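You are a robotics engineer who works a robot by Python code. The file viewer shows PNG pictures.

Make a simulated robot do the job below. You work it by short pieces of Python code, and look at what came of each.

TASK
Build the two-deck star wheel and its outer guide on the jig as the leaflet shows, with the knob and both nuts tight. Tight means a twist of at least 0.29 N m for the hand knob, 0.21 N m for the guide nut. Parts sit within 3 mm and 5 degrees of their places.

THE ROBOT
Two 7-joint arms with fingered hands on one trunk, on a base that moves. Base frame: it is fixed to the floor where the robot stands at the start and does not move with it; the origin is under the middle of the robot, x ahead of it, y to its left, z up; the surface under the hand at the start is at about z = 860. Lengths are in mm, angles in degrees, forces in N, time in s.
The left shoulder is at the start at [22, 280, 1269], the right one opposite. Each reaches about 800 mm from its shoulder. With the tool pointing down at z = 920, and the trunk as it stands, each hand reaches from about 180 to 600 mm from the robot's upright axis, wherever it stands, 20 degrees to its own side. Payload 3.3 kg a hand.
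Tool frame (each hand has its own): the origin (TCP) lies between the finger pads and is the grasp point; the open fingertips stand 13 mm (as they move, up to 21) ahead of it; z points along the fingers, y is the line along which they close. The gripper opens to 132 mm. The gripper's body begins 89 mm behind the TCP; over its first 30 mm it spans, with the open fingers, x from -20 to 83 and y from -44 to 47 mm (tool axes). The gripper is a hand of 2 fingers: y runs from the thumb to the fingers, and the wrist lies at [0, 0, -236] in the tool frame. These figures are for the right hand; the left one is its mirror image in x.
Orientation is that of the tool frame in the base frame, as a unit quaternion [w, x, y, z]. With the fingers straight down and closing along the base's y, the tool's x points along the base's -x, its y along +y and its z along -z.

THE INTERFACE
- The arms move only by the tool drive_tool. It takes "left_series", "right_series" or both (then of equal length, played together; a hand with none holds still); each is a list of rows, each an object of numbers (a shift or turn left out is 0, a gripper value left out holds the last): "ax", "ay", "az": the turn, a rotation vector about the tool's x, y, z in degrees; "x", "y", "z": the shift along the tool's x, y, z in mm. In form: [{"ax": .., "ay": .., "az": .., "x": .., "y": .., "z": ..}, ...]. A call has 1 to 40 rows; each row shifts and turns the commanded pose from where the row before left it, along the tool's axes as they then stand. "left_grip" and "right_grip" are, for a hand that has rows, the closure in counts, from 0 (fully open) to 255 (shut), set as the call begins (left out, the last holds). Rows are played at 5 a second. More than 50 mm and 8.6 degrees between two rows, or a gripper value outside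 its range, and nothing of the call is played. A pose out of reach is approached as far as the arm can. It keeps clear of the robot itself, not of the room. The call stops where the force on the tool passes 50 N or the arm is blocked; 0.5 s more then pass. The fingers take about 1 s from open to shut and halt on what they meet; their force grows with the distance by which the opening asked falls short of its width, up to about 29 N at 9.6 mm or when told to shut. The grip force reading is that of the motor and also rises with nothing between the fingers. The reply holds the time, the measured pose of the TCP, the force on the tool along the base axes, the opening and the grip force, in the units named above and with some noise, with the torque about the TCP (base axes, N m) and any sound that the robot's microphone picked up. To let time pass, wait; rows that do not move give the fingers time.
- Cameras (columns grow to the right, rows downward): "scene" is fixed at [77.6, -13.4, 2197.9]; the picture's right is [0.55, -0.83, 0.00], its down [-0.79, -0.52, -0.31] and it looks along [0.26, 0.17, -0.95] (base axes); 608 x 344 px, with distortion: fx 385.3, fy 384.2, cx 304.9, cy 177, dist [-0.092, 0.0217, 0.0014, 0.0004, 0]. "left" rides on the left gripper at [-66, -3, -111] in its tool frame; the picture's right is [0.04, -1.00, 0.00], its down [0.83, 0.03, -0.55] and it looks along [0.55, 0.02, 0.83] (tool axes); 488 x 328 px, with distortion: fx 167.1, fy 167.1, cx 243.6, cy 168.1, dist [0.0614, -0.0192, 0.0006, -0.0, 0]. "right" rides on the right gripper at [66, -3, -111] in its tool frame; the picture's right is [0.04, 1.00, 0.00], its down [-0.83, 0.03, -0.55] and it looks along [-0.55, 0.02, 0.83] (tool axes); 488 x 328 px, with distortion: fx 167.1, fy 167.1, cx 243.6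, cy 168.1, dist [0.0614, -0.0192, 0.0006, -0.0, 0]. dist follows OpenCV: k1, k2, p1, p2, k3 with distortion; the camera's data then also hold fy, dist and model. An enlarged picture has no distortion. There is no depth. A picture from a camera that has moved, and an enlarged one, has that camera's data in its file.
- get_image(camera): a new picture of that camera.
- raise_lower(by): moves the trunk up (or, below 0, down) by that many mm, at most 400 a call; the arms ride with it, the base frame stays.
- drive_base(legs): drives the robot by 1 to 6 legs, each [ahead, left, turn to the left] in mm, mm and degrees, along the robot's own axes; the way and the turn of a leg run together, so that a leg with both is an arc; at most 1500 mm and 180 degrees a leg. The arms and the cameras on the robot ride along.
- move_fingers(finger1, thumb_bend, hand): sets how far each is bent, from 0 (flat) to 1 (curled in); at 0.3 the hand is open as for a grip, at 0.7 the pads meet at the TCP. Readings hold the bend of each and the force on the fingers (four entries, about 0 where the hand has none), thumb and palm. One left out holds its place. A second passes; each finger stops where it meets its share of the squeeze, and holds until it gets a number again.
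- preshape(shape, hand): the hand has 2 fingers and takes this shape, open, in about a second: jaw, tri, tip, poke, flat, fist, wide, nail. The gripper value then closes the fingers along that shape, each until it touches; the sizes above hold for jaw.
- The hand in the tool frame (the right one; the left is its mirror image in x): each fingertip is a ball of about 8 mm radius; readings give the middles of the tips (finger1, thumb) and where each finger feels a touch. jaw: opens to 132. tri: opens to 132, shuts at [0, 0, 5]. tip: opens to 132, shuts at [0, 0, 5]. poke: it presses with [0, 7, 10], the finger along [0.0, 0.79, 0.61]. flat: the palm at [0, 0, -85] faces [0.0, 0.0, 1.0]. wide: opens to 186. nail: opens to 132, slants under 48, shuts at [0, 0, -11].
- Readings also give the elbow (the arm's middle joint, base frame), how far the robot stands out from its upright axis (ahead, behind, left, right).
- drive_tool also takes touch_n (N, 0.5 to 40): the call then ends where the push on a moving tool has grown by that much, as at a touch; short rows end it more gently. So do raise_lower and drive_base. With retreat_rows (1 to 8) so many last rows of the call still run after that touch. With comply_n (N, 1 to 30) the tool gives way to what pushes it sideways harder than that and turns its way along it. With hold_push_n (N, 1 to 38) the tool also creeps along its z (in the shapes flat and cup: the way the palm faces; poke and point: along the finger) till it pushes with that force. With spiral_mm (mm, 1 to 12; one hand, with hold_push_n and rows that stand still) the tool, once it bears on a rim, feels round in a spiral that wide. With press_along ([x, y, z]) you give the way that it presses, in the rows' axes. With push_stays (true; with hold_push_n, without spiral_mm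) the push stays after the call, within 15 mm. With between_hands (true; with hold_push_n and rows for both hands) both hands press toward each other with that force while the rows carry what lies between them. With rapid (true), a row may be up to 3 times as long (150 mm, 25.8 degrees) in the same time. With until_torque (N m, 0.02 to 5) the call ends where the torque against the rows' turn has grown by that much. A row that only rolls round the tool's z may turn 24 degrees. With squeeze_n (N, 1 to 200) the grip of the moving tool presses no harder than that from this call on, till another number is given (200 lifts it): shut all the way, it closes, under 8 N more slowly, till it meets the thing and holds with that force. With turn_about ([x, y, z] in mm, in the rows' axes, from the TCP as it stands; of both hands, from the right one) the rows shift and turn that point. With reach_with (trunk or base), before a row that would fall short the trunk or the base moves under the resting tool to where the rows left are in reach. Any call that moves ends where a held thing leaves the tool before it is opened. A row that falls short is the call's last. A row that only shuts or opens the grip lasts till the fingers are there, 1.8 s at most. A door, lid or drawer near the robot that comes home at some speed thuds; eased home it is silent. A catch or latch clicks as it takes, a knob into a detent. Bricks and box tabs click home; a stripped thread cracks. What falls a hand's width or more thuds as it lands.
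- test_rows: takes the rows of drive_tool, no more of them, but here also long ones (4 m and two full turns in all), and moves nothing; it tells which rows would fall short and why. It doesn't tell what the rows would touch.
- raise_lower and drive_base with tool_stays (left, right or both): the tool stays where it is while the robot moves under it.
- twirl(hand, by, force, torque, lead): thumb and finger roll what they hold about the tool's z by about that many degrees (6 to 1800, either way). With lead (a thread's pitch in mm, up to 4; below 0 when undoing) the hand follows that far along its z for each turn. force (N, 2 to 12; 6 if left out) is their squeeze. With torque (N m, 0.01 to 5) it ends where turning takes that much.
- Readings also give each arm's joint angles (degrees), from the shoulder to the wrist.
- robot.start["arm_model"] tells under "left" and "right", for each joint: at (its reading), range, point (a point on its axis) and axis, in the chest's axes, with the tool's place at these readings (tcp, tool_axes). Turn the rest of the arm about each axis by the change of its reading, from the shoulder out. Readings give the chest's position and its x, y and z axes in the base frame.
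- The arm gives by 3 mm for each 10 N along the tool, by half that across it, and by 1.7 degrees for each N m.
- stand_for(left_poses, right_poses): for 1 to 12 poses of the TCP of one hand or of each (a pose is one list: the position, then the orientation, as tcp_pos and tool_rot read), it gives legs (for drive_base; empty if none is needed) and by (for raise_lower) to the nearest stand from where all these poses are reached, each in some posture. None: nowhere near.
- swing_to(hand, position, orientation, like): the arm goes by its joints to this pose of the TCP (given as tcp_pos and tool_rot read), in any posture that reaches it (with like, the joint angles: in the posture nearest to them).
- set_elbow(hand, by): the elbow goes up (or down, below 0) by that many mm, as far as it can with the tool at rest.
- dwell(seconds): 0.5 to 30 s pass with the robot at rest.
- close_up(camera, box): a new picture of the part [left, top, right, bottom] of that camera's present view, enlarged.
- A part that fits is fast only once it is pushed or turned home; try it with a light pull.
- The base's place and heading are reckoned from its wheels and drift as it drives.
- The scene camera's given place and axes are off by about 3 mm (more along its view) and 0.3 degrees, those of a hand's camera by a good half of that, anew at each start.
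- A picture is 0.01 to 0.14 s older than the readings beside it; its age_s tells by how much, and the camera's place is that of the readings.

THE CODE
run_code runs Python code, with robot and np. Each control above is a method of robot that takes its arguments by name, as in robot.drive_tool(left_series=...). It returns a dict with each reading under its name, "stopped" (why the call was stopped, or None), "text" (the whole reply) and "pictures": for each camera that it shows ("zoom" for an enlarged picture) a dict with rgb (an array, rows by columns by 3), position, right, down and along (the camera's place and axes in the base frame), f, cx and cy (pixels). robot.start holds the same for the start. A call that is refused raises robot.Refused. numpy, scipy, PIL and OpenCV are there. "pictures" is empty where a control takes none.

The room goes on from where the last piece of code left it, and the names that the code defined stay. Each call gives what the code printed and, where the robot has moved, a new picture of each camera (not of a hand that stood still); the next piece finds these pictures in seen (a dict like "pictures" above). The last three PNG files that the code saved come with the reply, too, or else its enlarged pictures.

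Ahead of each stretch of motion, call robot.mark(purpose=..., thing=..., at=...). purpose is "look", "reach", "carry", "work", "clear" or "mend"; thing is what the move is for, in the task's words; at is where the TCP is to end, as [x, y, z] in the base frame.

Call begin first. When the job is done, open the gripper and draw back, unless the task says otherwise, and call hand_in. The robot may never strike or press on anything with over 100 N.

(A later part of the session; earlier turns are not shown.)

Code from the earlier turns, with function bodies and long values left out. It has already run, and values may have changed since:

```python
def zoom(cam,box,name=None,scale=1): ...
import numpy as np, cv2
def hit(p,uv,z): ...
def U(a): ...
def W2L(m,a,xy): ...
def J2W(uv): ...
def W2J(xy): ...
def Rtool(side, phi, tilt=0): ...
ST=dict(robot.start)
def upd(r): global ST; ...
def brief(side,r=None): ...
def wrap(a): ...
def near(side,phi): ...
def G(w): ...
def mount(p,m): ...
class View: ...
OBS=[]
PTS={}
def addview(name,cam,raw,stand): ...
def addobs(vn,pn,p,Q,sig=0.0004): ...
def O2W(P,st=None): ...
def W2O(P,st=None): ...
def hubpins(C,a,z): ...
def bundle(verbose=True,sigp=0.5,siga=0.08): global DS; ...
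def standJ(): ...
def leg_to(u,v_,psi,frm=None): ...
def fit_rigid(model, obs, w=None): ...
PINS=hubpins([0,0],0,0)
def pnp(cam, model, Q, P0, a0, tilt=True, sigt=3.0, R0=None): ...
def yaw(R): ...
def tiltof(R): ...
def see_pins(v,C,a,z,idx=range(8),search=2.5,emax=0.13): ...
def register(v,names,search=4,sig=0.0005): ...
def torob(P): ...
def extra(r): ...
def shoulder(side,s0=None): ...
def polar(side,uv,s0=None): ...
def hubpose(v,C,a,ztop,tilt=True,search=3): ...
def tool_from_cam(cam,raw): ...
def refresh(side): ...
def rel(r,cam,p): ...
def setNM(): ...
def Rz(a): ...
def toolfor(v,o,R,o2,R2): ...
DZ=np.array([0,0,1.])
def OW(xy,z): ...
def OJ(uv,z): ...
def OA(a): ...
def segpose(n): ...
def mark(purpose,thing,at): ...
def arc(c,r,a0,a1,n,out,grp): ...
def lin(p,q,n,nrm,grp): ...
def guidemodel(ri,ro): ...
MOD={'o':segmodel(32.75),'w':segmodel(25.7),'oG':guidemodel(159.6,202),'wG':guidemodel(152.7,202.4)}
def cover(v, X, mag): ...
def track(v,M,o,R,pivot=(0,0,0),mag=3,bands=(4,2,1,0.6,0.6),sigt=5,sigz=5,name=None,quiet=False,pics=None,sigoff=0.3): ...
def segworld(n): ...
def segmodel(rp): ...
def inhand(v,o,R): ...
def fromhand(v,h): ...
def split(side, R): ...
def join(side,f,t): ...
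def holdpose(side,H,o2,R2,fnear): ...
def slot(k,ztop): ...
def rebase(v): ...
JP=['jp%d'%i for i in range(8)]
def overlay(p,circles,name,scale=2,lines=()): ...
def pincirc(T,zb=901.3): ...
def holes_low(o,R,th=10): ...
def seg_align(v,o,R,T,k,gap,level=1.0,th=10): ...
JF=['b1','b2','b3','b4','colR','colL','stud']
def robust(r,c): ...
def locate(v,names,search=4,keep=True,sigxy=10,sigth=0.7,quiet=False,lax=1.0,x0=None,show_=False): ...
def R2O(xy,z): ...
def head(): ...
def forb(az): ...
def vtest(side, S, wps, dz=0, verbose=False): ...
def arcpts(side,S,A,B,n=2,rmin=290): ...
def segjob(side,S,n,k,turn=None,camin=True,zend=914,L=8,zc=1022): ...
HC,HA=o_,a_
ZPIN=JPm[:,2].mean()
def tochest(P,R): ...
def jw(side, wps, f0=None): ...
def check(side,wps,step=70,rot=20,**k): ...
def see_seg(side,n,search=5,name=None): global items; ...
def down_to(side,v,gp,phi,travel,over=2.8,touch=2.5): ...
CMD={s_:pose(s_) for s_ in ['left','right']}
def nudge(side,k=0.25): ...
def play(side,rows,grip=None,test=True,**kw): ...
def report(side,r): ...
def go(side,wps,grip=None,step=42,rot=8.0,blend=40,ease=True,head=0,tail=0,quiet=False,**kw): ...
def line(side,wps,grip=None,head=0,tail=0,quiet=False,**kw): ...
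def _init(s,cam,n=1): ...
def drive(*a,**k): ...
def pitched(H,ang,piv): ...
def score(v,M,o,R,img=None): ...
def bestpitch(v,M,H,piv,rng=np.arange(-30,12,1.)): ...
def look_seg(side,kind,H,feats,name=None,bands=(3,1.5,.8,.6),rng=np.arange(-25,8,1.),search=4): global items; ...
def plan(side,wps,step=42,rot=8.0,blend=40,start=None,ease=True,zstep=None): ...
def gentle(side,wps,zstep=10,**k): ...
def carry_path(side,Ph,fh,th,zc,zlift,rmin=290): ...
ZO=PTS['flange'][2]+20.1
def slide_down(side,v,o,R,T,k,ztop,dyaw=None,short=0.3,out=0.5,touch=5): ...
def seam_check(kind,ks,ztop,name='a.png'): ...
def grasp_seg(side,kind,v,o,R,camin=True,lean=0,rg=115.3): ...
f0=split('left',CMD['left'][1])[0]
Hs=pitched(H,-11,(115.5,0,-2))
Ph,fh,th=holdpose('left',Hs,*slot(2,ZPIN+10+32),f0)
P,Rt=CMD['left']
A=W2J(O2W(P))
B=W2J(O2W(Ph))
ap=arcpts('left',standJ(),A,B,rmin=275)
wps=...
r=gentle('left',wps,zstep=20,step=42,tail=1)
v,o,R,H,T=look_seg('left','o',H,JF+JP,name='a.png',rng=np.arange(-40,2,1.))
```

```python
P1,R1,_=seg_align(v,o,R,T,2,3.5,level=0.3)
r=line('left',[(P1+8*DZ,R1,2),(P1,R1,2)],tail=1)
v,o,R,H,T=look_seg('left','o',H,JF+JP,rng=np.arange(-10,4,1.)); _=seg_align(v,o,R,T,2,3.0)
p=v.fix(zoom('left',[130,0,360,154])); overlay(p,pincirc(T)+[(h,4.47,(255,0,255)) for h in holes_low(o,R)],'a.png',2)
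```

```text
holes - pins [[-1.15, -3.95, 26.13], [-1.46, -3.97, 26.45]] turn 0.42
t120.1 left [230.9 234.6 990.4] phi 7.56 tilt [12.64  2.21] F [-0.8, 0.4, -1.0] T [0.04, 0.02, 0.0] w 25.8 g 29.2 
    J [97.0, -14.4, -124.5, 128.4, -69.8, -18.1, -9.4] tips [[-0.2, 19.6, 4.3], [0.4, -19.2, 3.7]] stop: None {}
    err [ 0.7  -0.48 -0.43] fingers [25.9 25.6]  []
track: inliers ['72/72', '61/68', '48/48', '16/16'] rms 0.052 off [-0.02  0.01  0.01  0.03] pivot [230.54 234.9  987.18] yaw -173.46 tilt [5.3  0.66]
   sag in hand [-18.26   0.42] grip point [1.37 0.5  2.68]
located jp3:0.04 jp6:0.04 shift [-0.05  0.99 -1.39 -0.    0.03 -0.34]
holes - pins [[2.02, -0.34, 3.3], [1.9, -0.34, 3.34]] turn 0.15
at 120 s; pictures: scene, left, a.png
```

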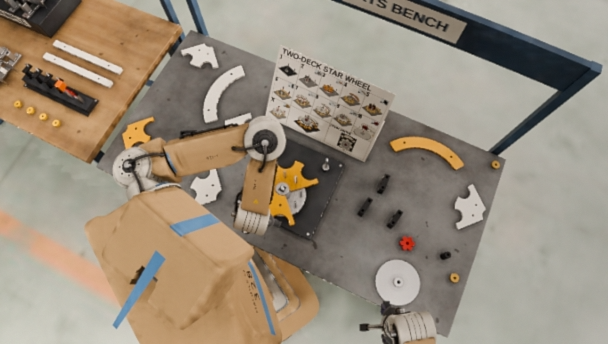

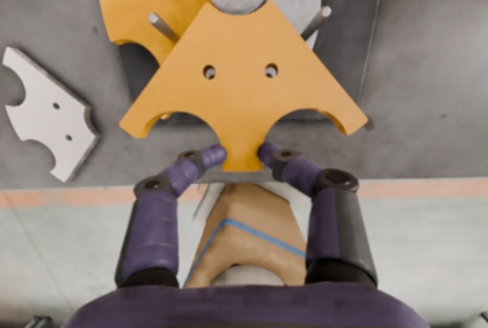

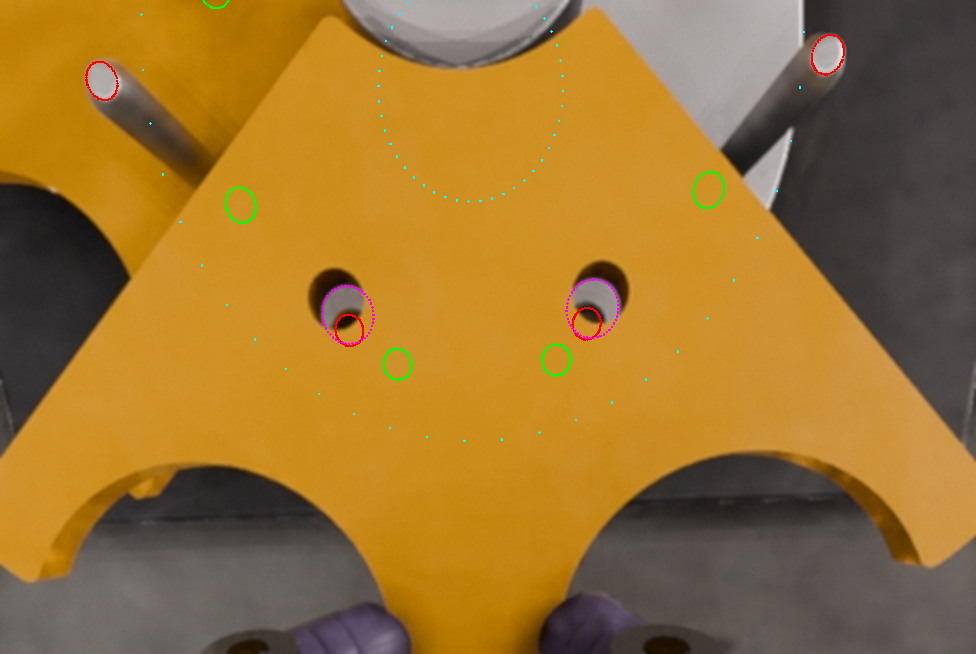

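```python
def enter(side,kind,v,o,R,H,T,k,depth=16,gap=2.0):
    P1,R1,d_=seg_align(v,o,R,T,k,gap,level=0); tl=np.linalg.norm(R[:2,2]); P1=P1+np.r_[4*tl*U(yaw(R)),0]
    r=line(side,[(P1,R1,1),(P1-.5*DZ,R1,1),(P1-depth*DZ,R1,5)],touch_n=4)
    v,o,R,H,T=look_seg(side,kind,H,JF+JP,rng=np.arange(-8,16,1.)); _,_,d_=seg_align(v,o,R,T,k,3.0); return v,o,R,H,T,d_
v,o,R,H,T,d_=enter('left','o',v,o,R,H,T,2)
if d_[2]<-9:
    r=slide_down('left',v,o,R,T,2,ZO,short=0)
    v,o,R,H,T=look_seg('left','o',H,JF+JP,rng=np.arange(-6,16,1.),name='a.png'); _=seg_align(v,o,R,T,2,3.0); print(o-T(np.r_[HC,ZO]))
```

```text
holes - pins [[2.02, -0.34, 3.3], [1.9, -0.34, 3.34]] turn 0.15
t121.9 left [226.8 235.7 973.8] phi 7.56 tilt [12.64  2.21] F [0.4, 0.0, -0.8] T [-0.03, 0.03, 0.01] w 25.8 g 28.6 
    J [93.7, -15.5, -127.1, 125.8, -69.3, -20.7, -10.1] tips [[-0.2, 19.6, 4.3], [0.4, -19.2, 3.7]] stop: None {}
    err [-2.22  1.07  1.03] fingers [25.8 25.9]  []
track: inliers ['68/72', '61/68', '47/48', '12/16'] rms 0.046 off [0.02 0.02 0.   0.03] pivot [226.57 235.67 970.39] yaw -173.54 tilt [1.9  0.34]
   sag in hand [-14.8    0.55] grip point [1.34 0.44 2.76]
located b2:0.05 jp4:0.08 jp5:0.11 shift [-0.66  1.17 -0.68 -0.03 -0.02 -0.19]
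holes - pins [[-0.43, 0.14, -10.88], [-0.71, 0.12, -10.81]] turn 0.38
down 59.8 shift [-0.23 -0.65] turn 0.38
t124.8 left [227.9 235.1 912.8] phi 7.88 tilt [12.61  2.48] F [1.8, 0.4, 0.4] T [-0.03, 0.03, -0.07] w 25.8 g 29.2 
    J [78.8, -12.0, -130.5, 113.5, -71.9, -29.4, -20.2] tips [[-0.2, 19.6, 4.3], [0.4, -19.2, 3.7]] stop: None {}
    err [ 0.8   0.45 -0.75] fingers [26.1 26.5]  []
track: inliers ['40/72', '59/68', '39/48', '9/16'] rms 0.056 off [-0.06  0.06  0.01 -0.02] pivot [227.48 235.6  910.2 ] yaw -173.57 tilt [-0.54 -0.3 ]
   sag in hand [-12.35   0.44] grip point [1.25 0.35 2.64]
located b1:0.04 b2:0.06 jp4:0.16 jp5:0.20 shift [ 0.69  0.62 -0.57 -0.02 -0.01 -0.11]
holes - pins [[-0.34, 0.6, -68.54], [-0.71, 0.57, -68.74]] turn 0.49
[-0.58  0.06  0.67]
at 125 s; pictures: scene, left, a.png
```

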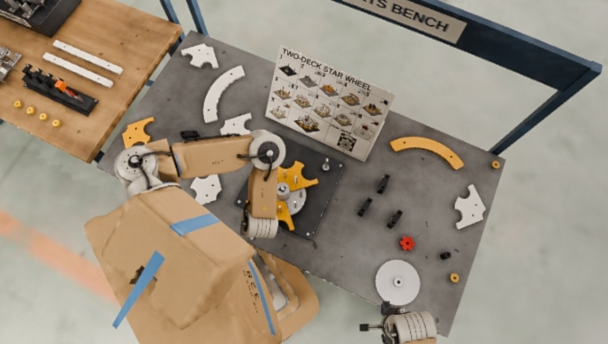

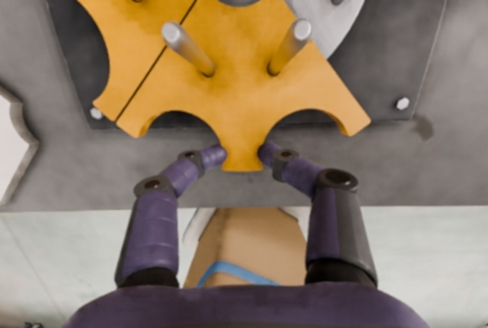

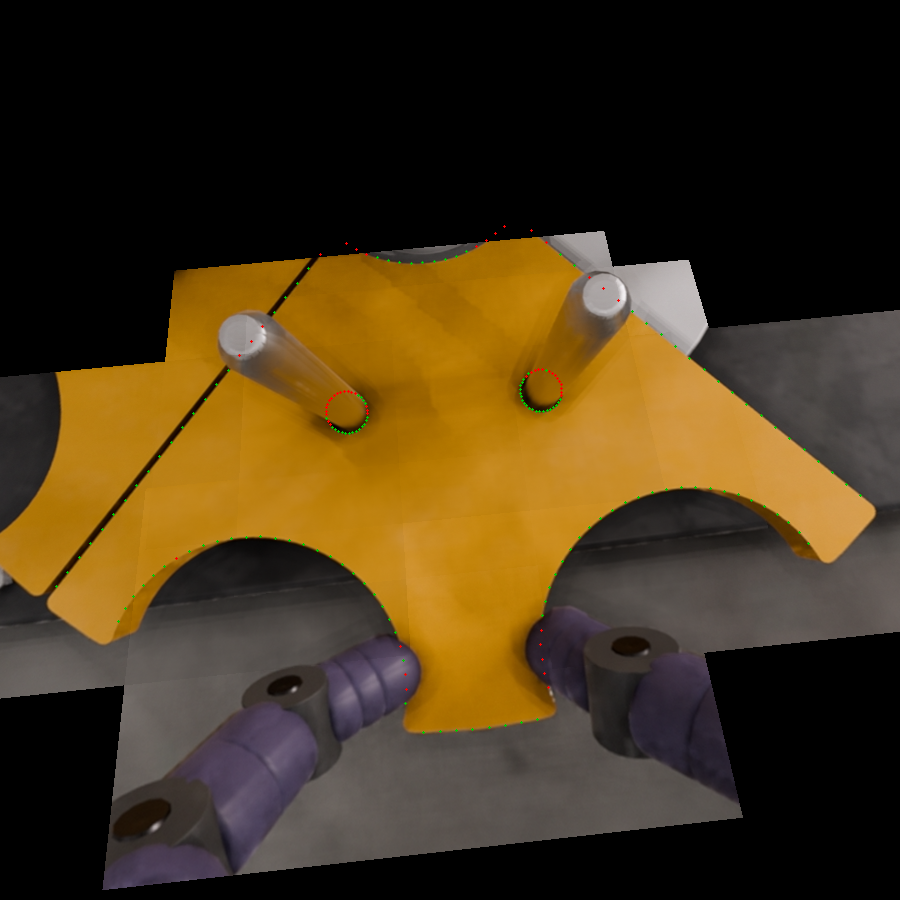

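```python
def leanof(side,L,camin=True): return np.array([0,L*(1 if side=='right' else -1)*(1 if camin else -1)],float)
P,Rt=CMD['left']; f0,t0=split('left',Rt)
m,a=segpose('oL2'); gW=m+57.1*U(a); f=near('left',OA(a)+180); tl=leanof('left',-14); print(f0,f)
A=W2J(O2W(P)); ap=arcpts('left',standJ(),A,W2J(gW),rmin=275)
w1=[(P+40*DZ,f0,t0*.8),(P+115*DZ,f0,t0*.3)]
w2=[(OJ(q_,1030-25*s_),f0+(f-f0)*min(1,s_*1.2)) for q_,s_ in ap]+[(OW(gW,965),f,tl),(OW(gW,903),f,tl)]
print(check('left',w1+w2+[(OW(gW,872),f,tl)]))
mark('clear','orange segment',P+115*DZ)
r=go('left',w1,grip=G(46),head=2,step=35)
mark('reach','orange segment',OW(gW,874))
r=go('left',w2,tail=1)
sc=seam_check('o',[0,1,2],ZO)
v,o,R=see_seg('left','oL2'); print(v.R.T@(o+R@[115.3,0,0]-v.P))
```

```text
7.996186607306165 98.48849929637905
(False, 'left hand would fall short: row 13 (row 13: joint 3 at its end (1 is at the shoulder); short by 26.0 mm and 0.0 degrees; another posture of the arm reaches the last pose; with reach_with the robot loo', 13)
t127.3 left [ 225.8  235.9 1029.4] phi 8.26 tilt [3.96 0.75] F [-0.2, 0.0, 0.3] T [0.02, 0.0, 0.05] w 47.2 g 0.2 
    J [99.9, -0.7, -115.5, 133.1, -68.3, -10.9, -18.7] tips [[0.0, 31.3, 4.7], [0.3, -32.2, 3.8]] stop: None {}
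    err [-1.56  1.08  0.98] fingers [0.1 0. ]  []
t132.8 left [240.7 821.  902.8] phi 98.69 tilt [  1.83 -13.57] F [1.4, -0.5, 0.1] T [0.03, -0.01, 0.02] w 47.2 g 0.1 
    J [134.9, 118.3, -144.8, 35.3, -75.7, 9.6, -132.4] tips [[0.0, 31.3, 4.7], [0.3, -32.2, 3.8]] stop: None {}
    err [-2.62  0.47 -0.2 ] fingers [0. 0.]  []
o 0 radial,tangential [-1.02 -0.45] turn -0.66
o 1 radial,tangential [ 0.43 -0.22] turn -0.43
o 2 radial,tangential [ 0.37 -0.92] turn -0.49
located oL2a:0.01 oL2b:0.01 shift [1.87 0.98 0.16 0.   0.   0.16]
track: inliers ['72/72', '68/68', '37/48', '0/16'] rms 0.034 off [0.01 0.05 0.   0.  ] pivot [245.23 821.35 871.12] yaw -81.32 tilt [-0.01 -0.04]
[-7.46 -4.24 30.45]
at 133 s; pictures: scene, left, a.png
```

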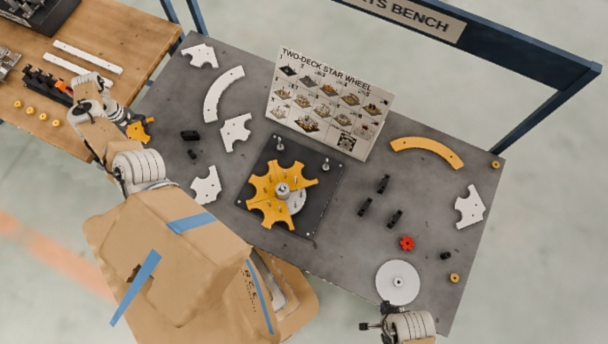

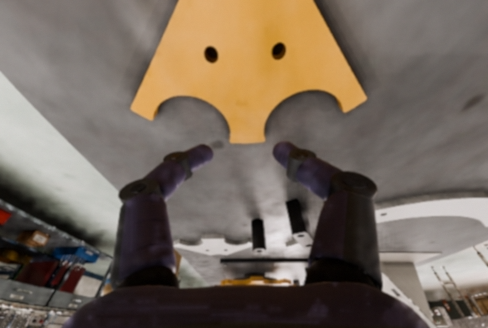

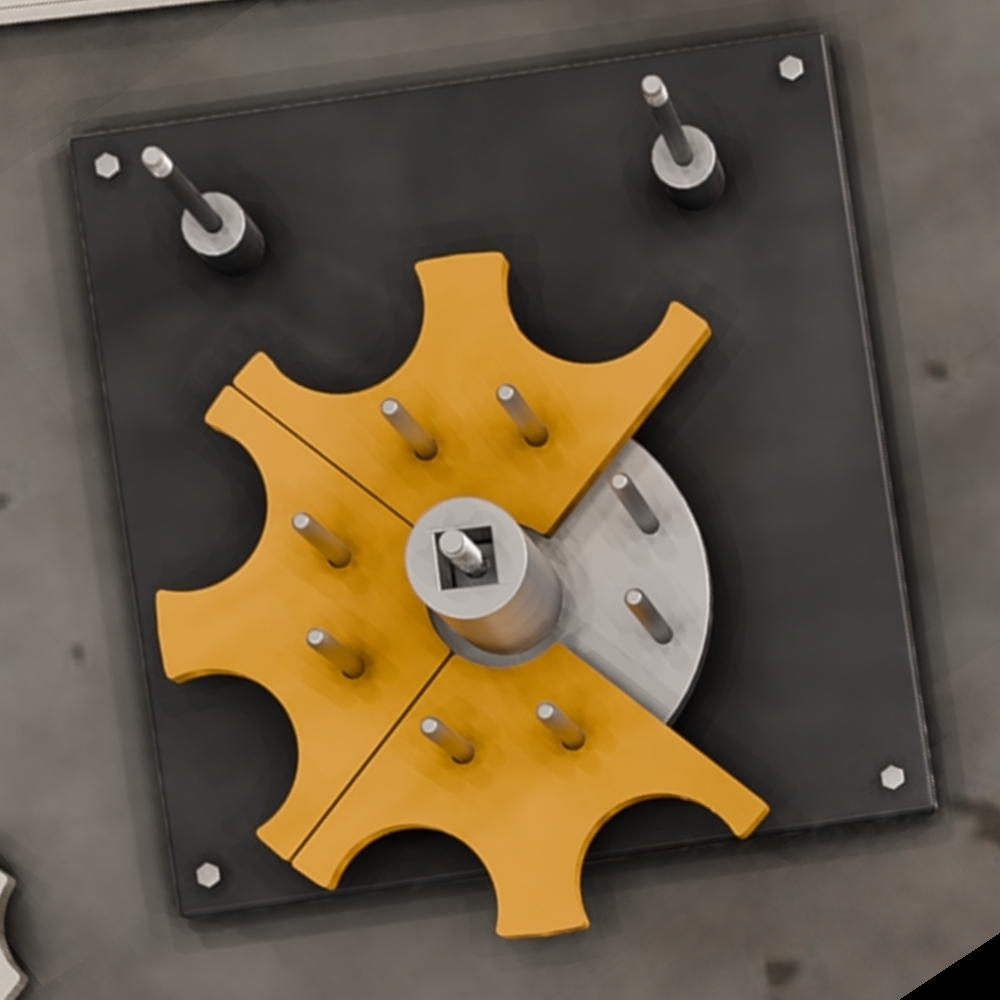

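```python
def repin(z=None):
    global HC,HA
    sv=View('scene'); idx=[];Q=[]
    for i,n in enumerate(JP):
        q,rr,e=sv.circ(PTS[n],2.5,-1,search=1.5)
        if e<0.16 and abs(rr-2.5)<0.4: idx.append(i);Q.append(q)
    o_,a_,e_=fit_rigid(PINS[idx],Q); print('pins',idx,o_-HC,'turn %.2f'%(a_-HA),np.linalg.norm(e_,axis=1).round(2))
    if len(idx)>=4:
        HC,HA=o_,a_
        for i,Pn in enumerate(hubpins(HC,HA,ZPIN)): PTS['jp%d'%i]=Pn
repin(); OBS[:]=[o_ for o_ in OBS if o_[1][:2]!='jp']
v=View('left'); S=standJ()
gp=o+R@[115.3,0,0]; f=near('left',yaw(R)+180)
for L in [12,10,8,6,4,0]:
    tl=leanof('left',-L); w=[(gp+20*DZ,f,tl),(gp+0*DZ,f,tl)]
    job=jw('left',segjob('left',S,'oL2',3,L=8,zc=1030)[2:])
    print(L,check('left',w)[:2],check('left',w+job)[:2])
```

```text
pins [0, 1, 2, 3, 4, 5, 6, 7] [-0.33 -0.27] turn -0.51 [0.03 0.02 0.12 0.22 0.24 0.08 0.14 0.07]
12 (True, 'every row is in reach') (True, 'every row is in reach')
10 (True, 'every row is in reach') (True, 'every row is in reach')
8 (True, 'every row is in reach') (True, 'every row is in reach')
6 (True, 'every row is in reach') (True, 'every row is in reach')
4 (True, 'every row is in reach') (True, 'every row is in reach')
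0 (True, 'every row is in reach') (True, 'every row is in reach')
at 133 s; pictures: scene, 1857_zoom.png, 1858_zoom.png, 1859_zoom.png
```

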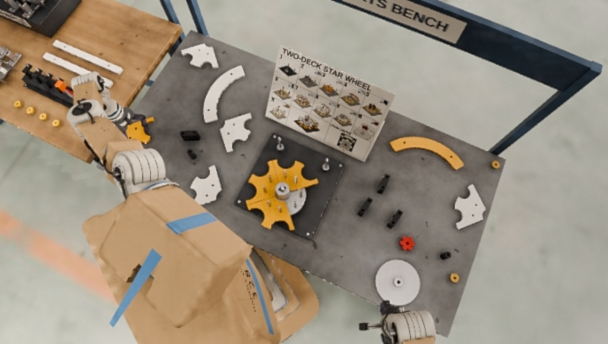

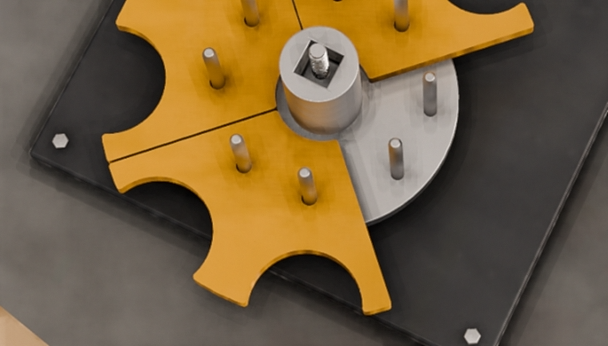

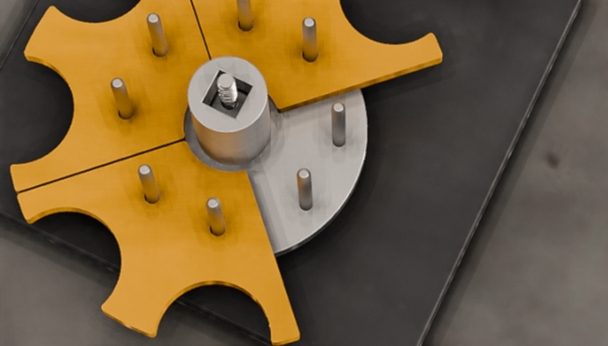

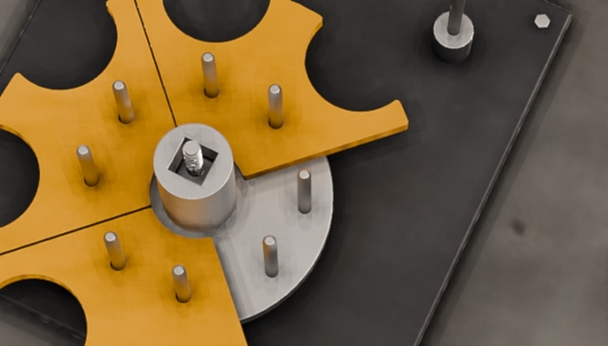

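```python
def grasp_seg(side,kind,v,o,R,camin=True,lean=0,rg=115.3,press=2.0):
    gp=o+R@[rg,0,0]; phi=yaw(R)+(180 if camin else 0)
    Rt=join(side,phi,leanof(side,-lean,camin)); ball=np.r_[gp[:2],gp[2]-10+8]; Pt=ball-Rt@[0,0,5.]; h=v.P[2]-Pt[2]
    r=line(side,[(Pt+min(h*.55,18)*DZ,Rt,2),(Pt+4*DZ,Rt,3),(Pt-2.8*DZ,Rt,3)],touch_n=2.5)
    v=View(side); o,R=track(v,MOD[kind],o,R,pivot=(115.5,0,0),sigt=0.3,bands=(5,2.5,1,.6)); gp=o+R@[rg,0,0]
    d=gp-(v.P+v.R@[0,0,5.]); print('off',W2L(np.zeros(2),yaw(R),d[:2]),'ball centre below top',d[2])
    Pc,Rc=CMD[side]; tgt=np.r_[(v.P+d)[:2]*.5+(Pc+d)[:2]*.5,(Pc[2] if r['stopped'] else Pc[2]+1)-press]
    r=line(side,[(tgt,Rc,1)],grip=255,tail=8); print(r.get(side+'_touch'))
    v=View(side); o,R=track(v,MOD[kind],o,R,pivot=(115.5,0,0),bands=(5,3,1.5,.6),sigt=.5); H=inhand(v,o,R); print('grip point',H[0]+H[1]@[115.5,0,0])
    return v,o,R,H
v,o,R,H=grasp_seg('left','o',v,o,R,lean=10)
```

```text
t135.1 left [244.1 823.1 876.2] phi 98.54 tilt [ 1.64 -9.99] F [-0.9, 0.3, -0.1] T [0.0, 0.01, -0.01] w 47.8 g 0.0 
    J [139.1, 121.1, -147.2, 36.9, -70.8, 3.6, -131.4] tips [[0.0, 31.3, 4.7], [0.3, -32.2, 3.8]] stop: stopped in row 8 (left hand): the force on the tool changed by as much as was asked; the commanded pose now lies on the row's line, as far along as the tool got {}
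    err [-0.96  0.69  0.  ] fingers [0.1 0. ]  []
track: inliers ['72/72', '68/68', '41/48', '0/16'] rms 0.029 off [-0.    0.02 -0.    0.  ] pivot [243.98 821.14 871.77] yaw -81.38 tilt [-0.04 -0.05]
off [ 0.86 -0.39] ball centre below top 0.7711738014861567
t137.0 left [243.1 821.5 874.8] phi 98.53 tilt [ 1.71 -9.91] F [0.0, 0.8, 1.0] T [0.01, -0.01, -0.01] w 27.3 g 13.0 
    J [138.3, 121.7, -146.3, 38.0, -70.7, 3.1, -131.0] tips [[0.2, 21.0, 5.1], [0.9, -20.3, 4.0]] stop: None {}
    err [-1.08 -0.44  0.67] fingers [12.2 12.7] [-0.19, 0.23, 2.18] []
[[1.8, 16.2, 5.0], [-0.3, -15.1, 5.3]]
track: inliers ['72/72', '61/68', '39/48', '0/16'] rms 0.029 off [-0.    0.   -0.01  0.  ] pivot [242.44 820.25 871.53] yaw -81.74 tilt [-0.06 -0.08]
grip point [0.65 0.93 3.56]
at 137 s; pictures: scene, left, 1887_zoom.png, 1888_zoom.png, 1889_zoom.png
```

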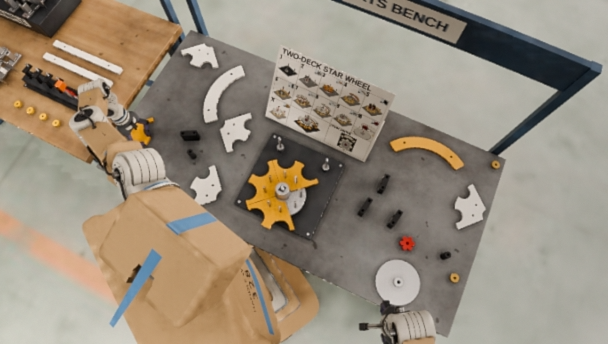

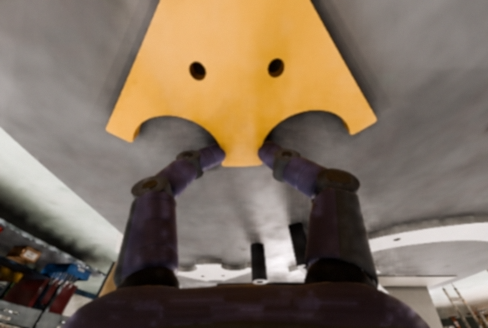

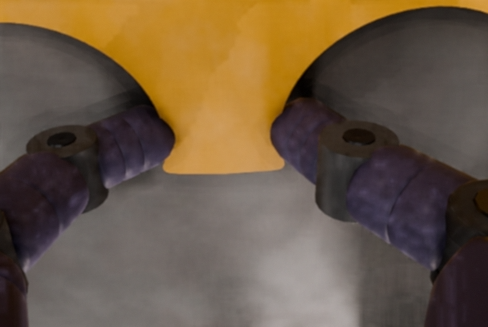

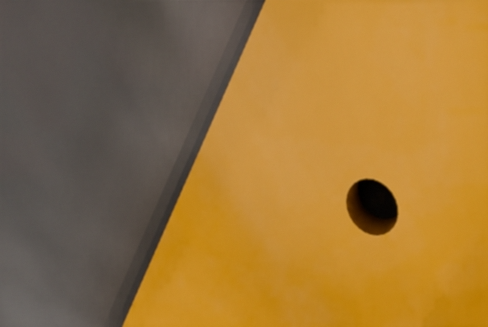

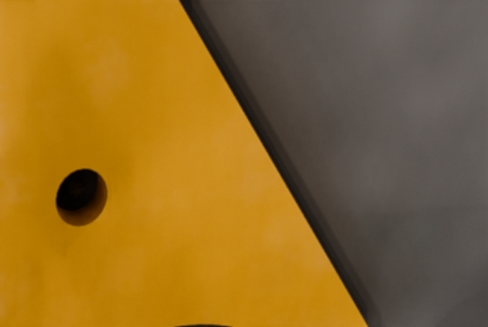

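```python
def press_more(side,kind,o,R,dz=2.5,piv=115.5):
    Pc,Rc=CMD[side]; r=line(side,[(Pc-dz*DZ,Rc,1)],grip=255,tail=4); print(r.get(side+'_touch'))
    v=View(side); o,R=track(v,MOD[kind],o,R,pivot=(piv,0,0),bands=(5,3,1.5,.6),sigt=2); H=inhand(v,o,R); print('grip point',H[0]+H[1]@[piv,0,0]); return v,o,R,H
v,o,R,H=press_more('left','o',o,R)
```

```text
t138.2 left [244.1 822.7 874.4] phi 98.36 tilt [ 1.7  -9.91] F [-0.3, 1.5, 8.8] T [0.02, 0.05, -0.01] w 28.1 g 28.8 
    J [139.0, 121.5, -147.2, 37.3, -70.5, 3.4, -131.4] tips [[-0.9, 20.6, 4.2], [0.1, -18.4, 3.0]] stop: None {}
    err [0.17 0.83 2.57] fingers [31.9 29.2] [-0.04, 1.09, 9.32] []
[[-1.0, 16.5, 6.2], [-0.6, -14.3, 5.2]]
track: inliers ['72/72', '58/68', '41/48', '0/16'] rms 0.029 off [-0.    0.02 -0.    0.  ] pivot [242.77 820.65 870.79] yaw -81.94 tilt [-0.04 -0.12]
grip point [0.86 1.49 3.06]
at 138 s; pictures: scene, 1896_zoom.png, 1897_zoom.png, 1898_zoom.png
```

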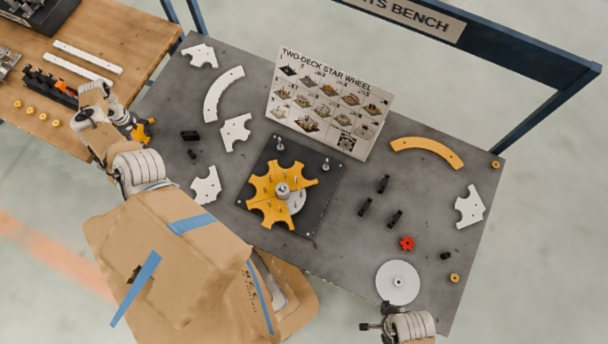

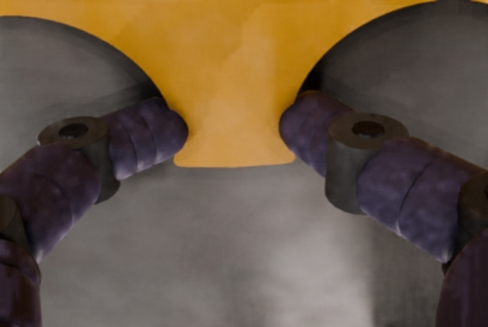

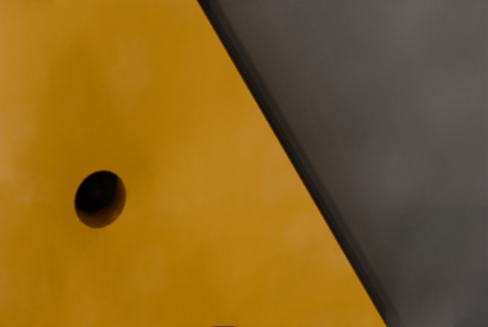

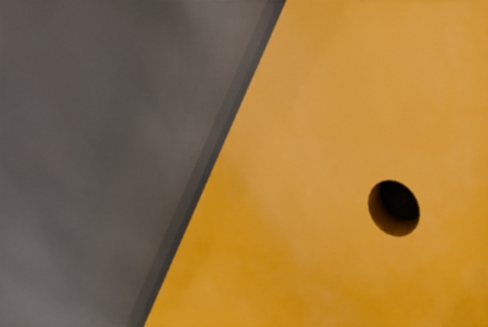

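```python
mark('carry','orange segment',OJ(115*U(-90),914))
Pc,Rc=CMD['left']; f0,t0=split('left',Rc)
r=go('left',[(Pc+34*DZ,f0,t0*.7)],step=8); print(r.get('left_touch'))
v,o,R,H,T=look_seg('left','o',H,None); print('nose bottom z',(o+R@[20,20,-10])[2])
```

```text
t140.3 left [244.  822.7 906.5] phi 98.52 tilt [ 1.26 -7.13] F [0.8, -0.1, 0.8] T [0.04, -0.02, -0.01] w 13.1 g 29.5 
    J [125.7, 125.7, -131.0, 56.9, -73.8, -4.6, -121.3] tips [[-0.1, 5.2, 0.2], [0.6, -5.0, -0.3]] stop: stopped in row 7 (left hand): the held thing left the tool; the commanded pose is now the measured one {}
    err [0. 0. 0.] fingers [0.1 0. ]  []
None
track: inliers ['9/72', '10/68', '6/48', '0/16'] rms 0.098 off [-0.02  0.01  0.01  0.  ] pivot [243.06 820.12 899.32] yaw -82.60 tilt [ 4.38 -0.1 ]
   sag in hand [ 7.94 -4.53] grip point [1.14 1.2  7.02]
nose bottom z 888.9458165715025
at 141 s; pictures: scene, left, 1906_zoom.png, 1907_zoom.png, 1908_zoom.png
```

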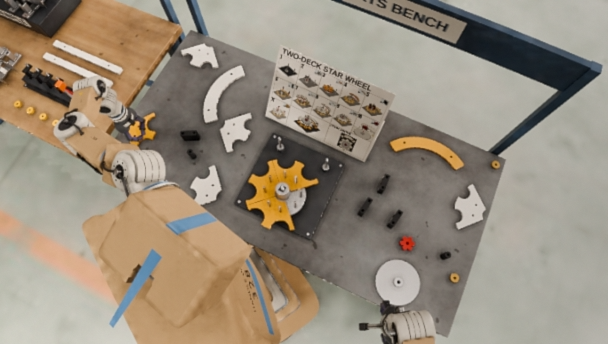

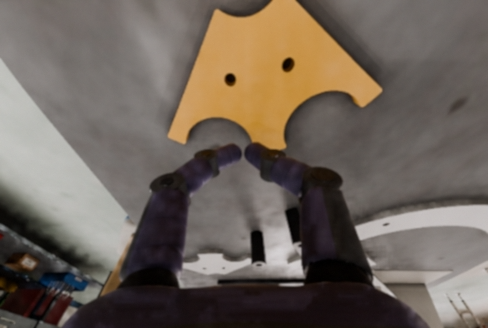

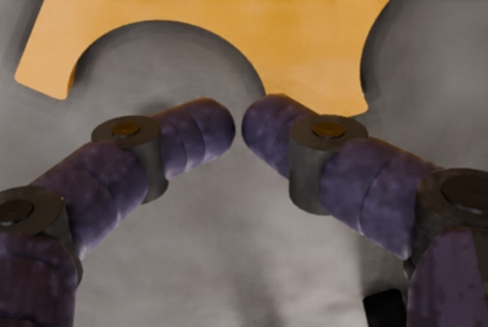

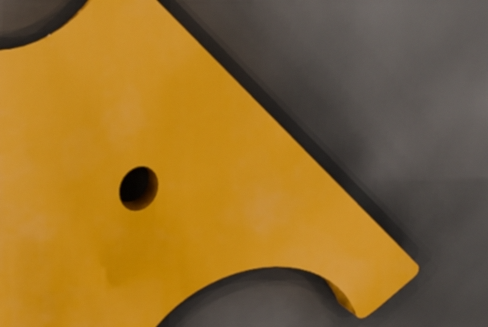

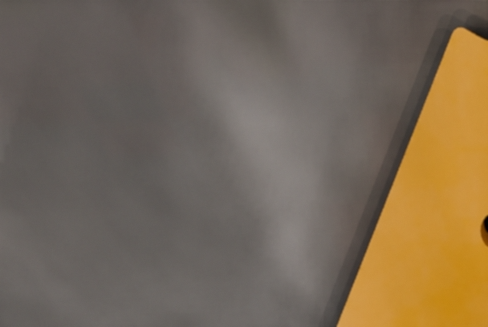

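```python
v=View('left'); items=[]
p=v.fix(seen['left']); hs=[v.circ(hit(v.p,np.array(u,float),871.2),4.45,1,search=3)[0] for u in [(230,79),(289,64)]]; hs=np.array(hs); print(hs,np.linalg.norm(hs[0]-hs[1]))
T,dy=locate(v,['oL3a'][:0]+['wGa','wGb','wL1a','wL1b','wL2a','wL2b'],keep=False)
hw=O2W(hs); PTS['oL2a'],PTS['oL2b']=hw[0].copy(),hw[1].copy(); OBS[:]=[o_ for o_ in OBS if o_[1][:3]!='oL2']
print(segpose('oL2')); v,o,R=see_seg('left','oL2',name='a.png')
for S in [standJ(),(-365,-20,-38),(-380,-40,-36),(-390,-30,-40),(-400,-30,-35)]:
    print(np.array(S),[vtest('left',S,segjob('left',S,'oL2',3,L=L,zc=1040))[0][:60] for L in (10,16)])
```

```text
[[230.62 864.14 871.2 ]
 [270.74 877.7  871.2 ]] 42.343700967474454
located wGb:0.02 wL1a:0.07 wL1b:0.05 shift [ 1.41  1.41  0.38 -0.02 -0.01 -0.02]
(array([248.02, 871.17]), np.float64(-70.79692940715461))
located oL2a:0.00 oL2b:0.00 shift [-0.   -0.    0.01  0.   -0.    0.  ]
track: inliers ['72/72', '59/68', '45/48', '13/16'] rms 0.034 off [0.03 0.02 0.02 0.02] pivot [268.97 816.68 871.16] yaw -71.36 tilt [-0.05  0.23]
[-367.7     7.37  -30.82] ['ok', 'NO(pre 7 of 22) row 21, 22 (row 21: the arm would meet the r']
[-365  -20  -38] ['ok', 'ok']
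[-380  -40  -36] ['ok', 'ok']
[-390  -30  -40] ['ok', 'ok']
[-400  -30  -35] ['ok', 'ok']
at 141 s; pictures: scene, a.png
```

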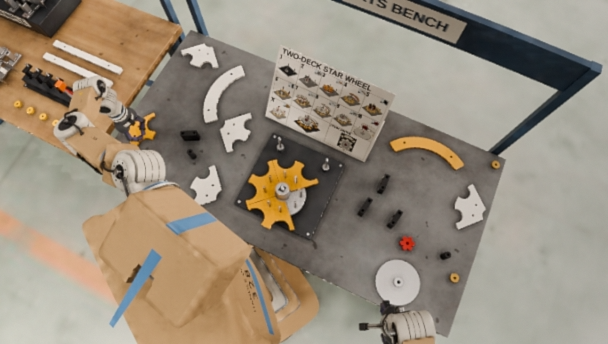

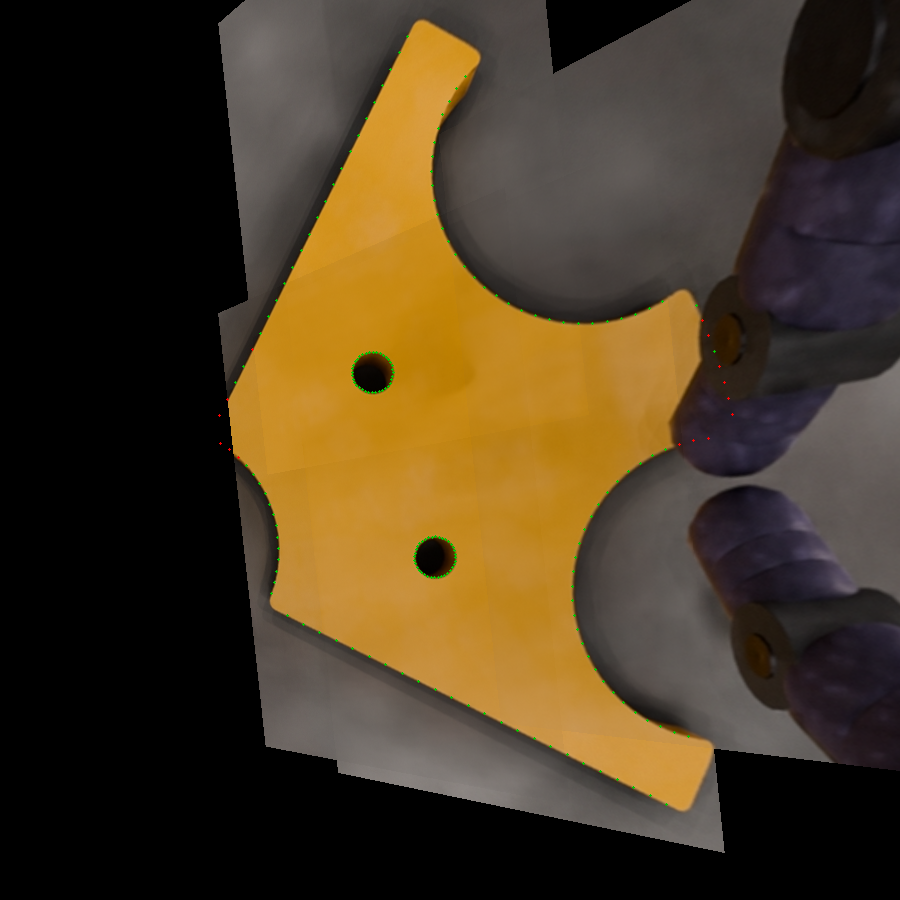

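```python
gp=o+R@[115.3,0,0]; mark('mend','orange segment',gp+3*DZ)
r=go('left',[(np.r_[gp[:2],903],near('left',yaw(R)+180))],grip=G(46),rot=4)
r=drive((-376,-25,-35),tool_stays='left'); brief('left')
v=View('left'); items=[]; T,dy=locate(v,['wGa','wGb','wL1a','wL1b','wL2a','wL2b','oL2a','oL2b'],search=7,keep=False); rebase(v)
v,o,R=see_seg('left','oL2'); print(v.R.T@(o+R@[115.3,0,0]-v.P))
print(check('left',jw('left',segjob('left',standJ(),'oL2',3,L=15,zc=1040))))
```

```text
t142.2 left [268.6 817.1 902.4] phi 108.80 tilt [-0.25  0.04] F [0.7, -0.6, -0.3] T [0.0, -0.01, 0.01] w 46.8 g 0.1 
    J [129.4, 127.0, -131.8, 66.5, -73.1, -17.1, -102.7] tips [[0.3, 31.3, 4.8], [-0.5, -30.6, 5.5]] stop: None {}
    err [-0.31  0.23 -0.6 ] fingers [0.1 0. ]  []
legs [[ 10.62 -31.69  -4.18]]
stand [-375.71  -24.56  -35.32] None t 143.7 [380.0, 312.0, 780.0, 560.0] []
t143.7 left [270.2 816.5 903.3] phi 108.30 tilt [-0.28  0.2 ] F [-0.3, 0.0, 0.6] T [0.02, 0.02, 0.01] w 46.9 g 0.1 
    J [124.7, 125.4, -131.3, 51.9, -68.9, -8.2, -112.3] tips [[0.3, 31.3, 4.8], [-0.5, -30.6, 5.5]] stop: None {}
located wGa:0.25 wL2b:0.31 oL2a:0.12 oL2b:0.09 shift [ 1.43 -1.23 -0.03  0.05 -0.04  0.18]
located oL2a:0.01 oL2b:0.01 shift [-0.2  -0.05 -0.1  -0.   -0.   -0.2 ]
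track: inliers ['72/72', '68/68', '45/48', '7/16'] rms 0.034 off [ 0.03  0.06 -0.   -0.01] pivot [270.14 815.44 870.84] yaw -71.41 tilt [-0.02 -0.05]
[ 0.96  0.33 31.61]
(True, 'every row is in reach', 14)
at 144 s; pictures: scene, right, left, 1959_zoom.png, 1960_zoom.png, 1961_zoom.png
```

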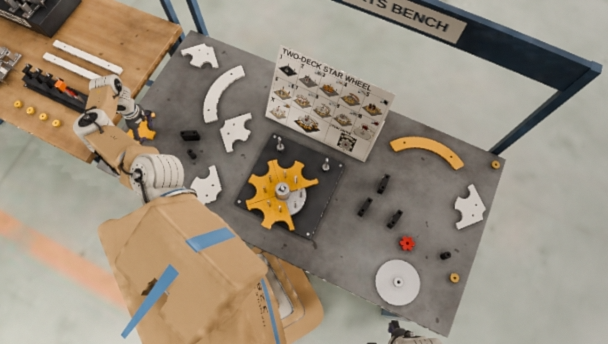

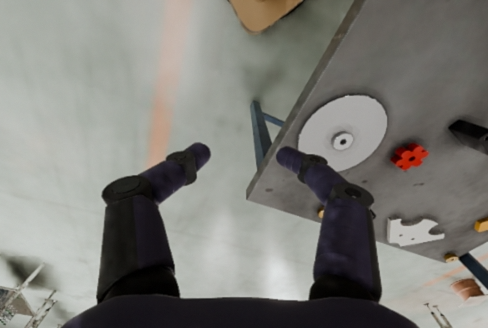

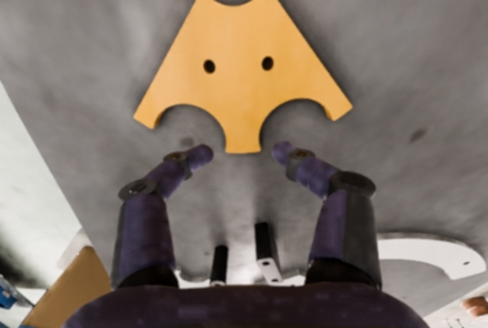

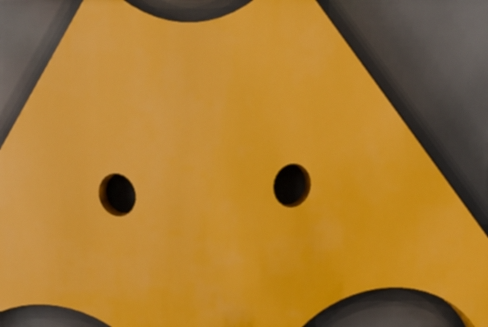

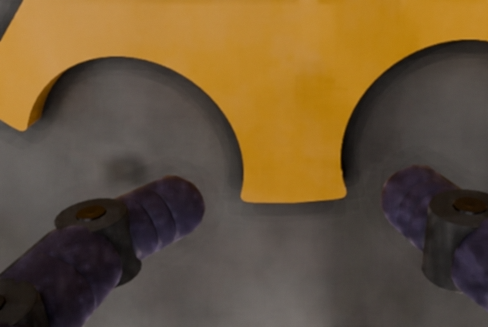

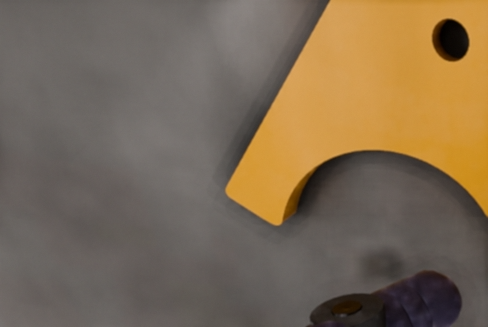

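```python
def grasp_flat(side,kind,v,o,R,gl,phi,piv,press=2.2,Rt=None):
    # gl: grip point in the part's frame (top face); phi: camera direction
    gp=o+R@gl; Rt=Rtool(side,phi); Pt=np.r_[gp[:2],gp[2]-10+13]; h=v.P[2]-Pt[2]
    r=line(side,[(Pt+min(h*.55,18)*DZ,Rt,2),(Pt+4*DZ,Rt,3),(Pt-2.8*DZ,Rt,3),(Pt-(2.8+press)*DZ,Rt,1)],touch_n=2.5,retreat_rows=1)
    v=View(side); o,R=track(v,MOD[kind],o,R,pivot=piv,sigt=0.3,bands=(5,2.5,1,.6)); d=v.R.T@(o+R@gl-v.P); print('grip point in tool',d)
    fz=ST[side+'_force'][2]
    r=play(side,[dict(x=float(d[0]*.7),y=float(d[1]*.5),z=float(np.clip((4.5-fz)*.3,0,1.5)))]+[dict(x=0.)]*8,grip=255); report(side,r); print(r.get(side+'_touch'))
    v=View(side); o,R=track(v,MOD[kind],o,R,pivot=piv,bands=(5,3,1.5,.6),sigt=.5); H=inhand(v,o,R); print('grip point',H[0]+H[1]@gl)
    return v,o,R,H
v,o,R,H=grasp_flat('left','o',v,o,R,np.array([115.3,0,0]),yaw(R)+180,(115.5,0,0))
```

```text
t146.0 left [270.2 815.9 874.4] phi 108.80 tilt [ 0.03 -0.16] F [-0.3, -0.1, -0.3] T [0.02, -0.01, 0.02] w 47.0 g 0.1 
    J [135.3, 126.8, -132.9, 41.7, -68.4, -13.5, -121.8] tips [[0.3, 31.3, 4.8], [-0.3, -30.8, 4.3]] stop: stopped in row 9 (left hand): the force on the tool changed by as much as was asked; the commanded pose now lies on the row's line, as far along as the tool got {}
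    err [0. 0. 0.] fingers [0. 0.]  []
track: inliers ['72/72', '68/68', '39/48', '0/16'] rms 0.031 off [ 0.01  0.05 -0.02  0.  ] pivot [269.88 815.41 870.8 ] yaw -71.45 tilt [-0.01 -0.05]
grip point in tool [-0.33 -0.05  3.46]
t147.9 left [270.9 816.5 871.9] phi 108.71 tilt [ 0.09 -0.07] F [1.0, 0.0, 2.9] T [0.02, 0.0, -0.02] w 27.5 g 28.8 
    J [135.9, 126.4, -133.6, 40.3, -68.0, -13.0, -122.5] tips [[-0.1, 21.2, 3.8], [0.1, -18.6, 3.8]] stop: None {}
    err [ 0.83  0.53 -1.03] fingers [28.1 29.1] [1.01, 0.22, 4.33] []
[[0.3, 16.9, 5.0], [0.5, -14.1, 3.8]]
track: inliers ['72/72', '59/68', '39/48', '0/16'] rms 0.030 off [ 0.01  0.03 -0.01  0.  ] pivot [269.34 814.31 869.58] yaw -71.75 tilt [-0.21  0.07]
grip point [0.83 1.47 2.39]
at 148 s; pictures: scene, left, 1979_zoom.png, 1980_zoom.png, 1981_zoom.png
```

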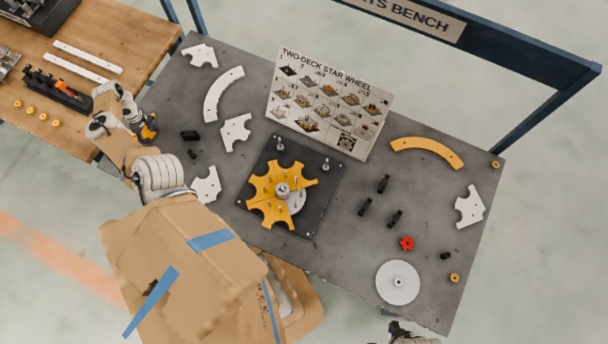

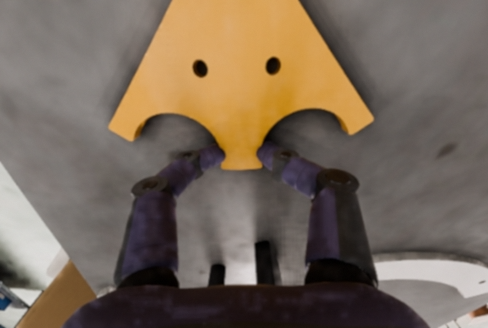

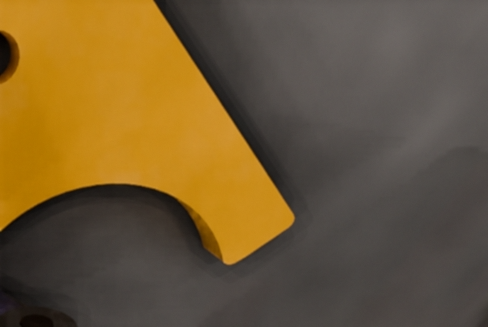

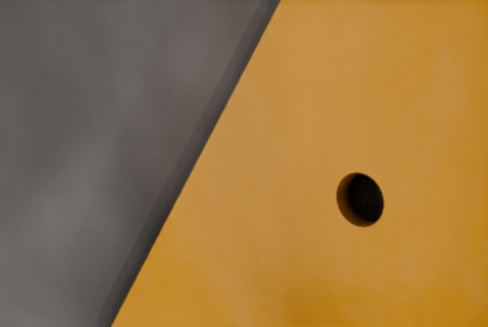

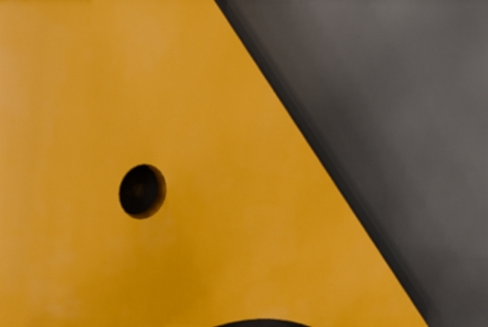

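```python
mark('carry','orange segment',OJ(115*U(-90),914))
r=play('left',[dict(z=-z_) for z_ in (1.5,3,4,5,6,6,4,2.5)]); report('left',r); print(r.get('left_touch'))
v,o,R,H,T=look_seg('left','o',H,None); print('nose bottom z',(o+R@[20,20,-10])[2])
```

```text
t149.8 left [269.2 815.3 905.3] phi 108.80 tilt [-0.13 -0.19] F [0.9, -0.2, -1.2] T [-0.03, 0.01, 0.03] w 27.3 g 29.0 
    J [128.0, 127.3, -125.2, 50.2, -73.3, -14.3, -116.2] tips [[-0.1, 21.2, 3.8], [0.1, -18.6, 3.8]] stop: None {}
    err [-0.93 -0.7   0.61] fingers [26.9 26.7]  []
[[-0.1, 16.9, 4.7], [-0.4, -13.9, 4.2]]
track: inliers ['72/72', '56/68', '43/48', '0/16'] rms 0.038 off [-0.01  0.   -0.05  0.  ] pivot [268.37 813.68 902.75] yaw -71.70 tilt [-2.34  5.72]
   sag in hand [-6.03  0.53] grip point [0.97 1.59 2.49]
nose bottom z 882.6826884577802
at 150 s; pictures: scene, left, 1990_zoom.png, 1991_zoom.png, 1992_zoom.png
```

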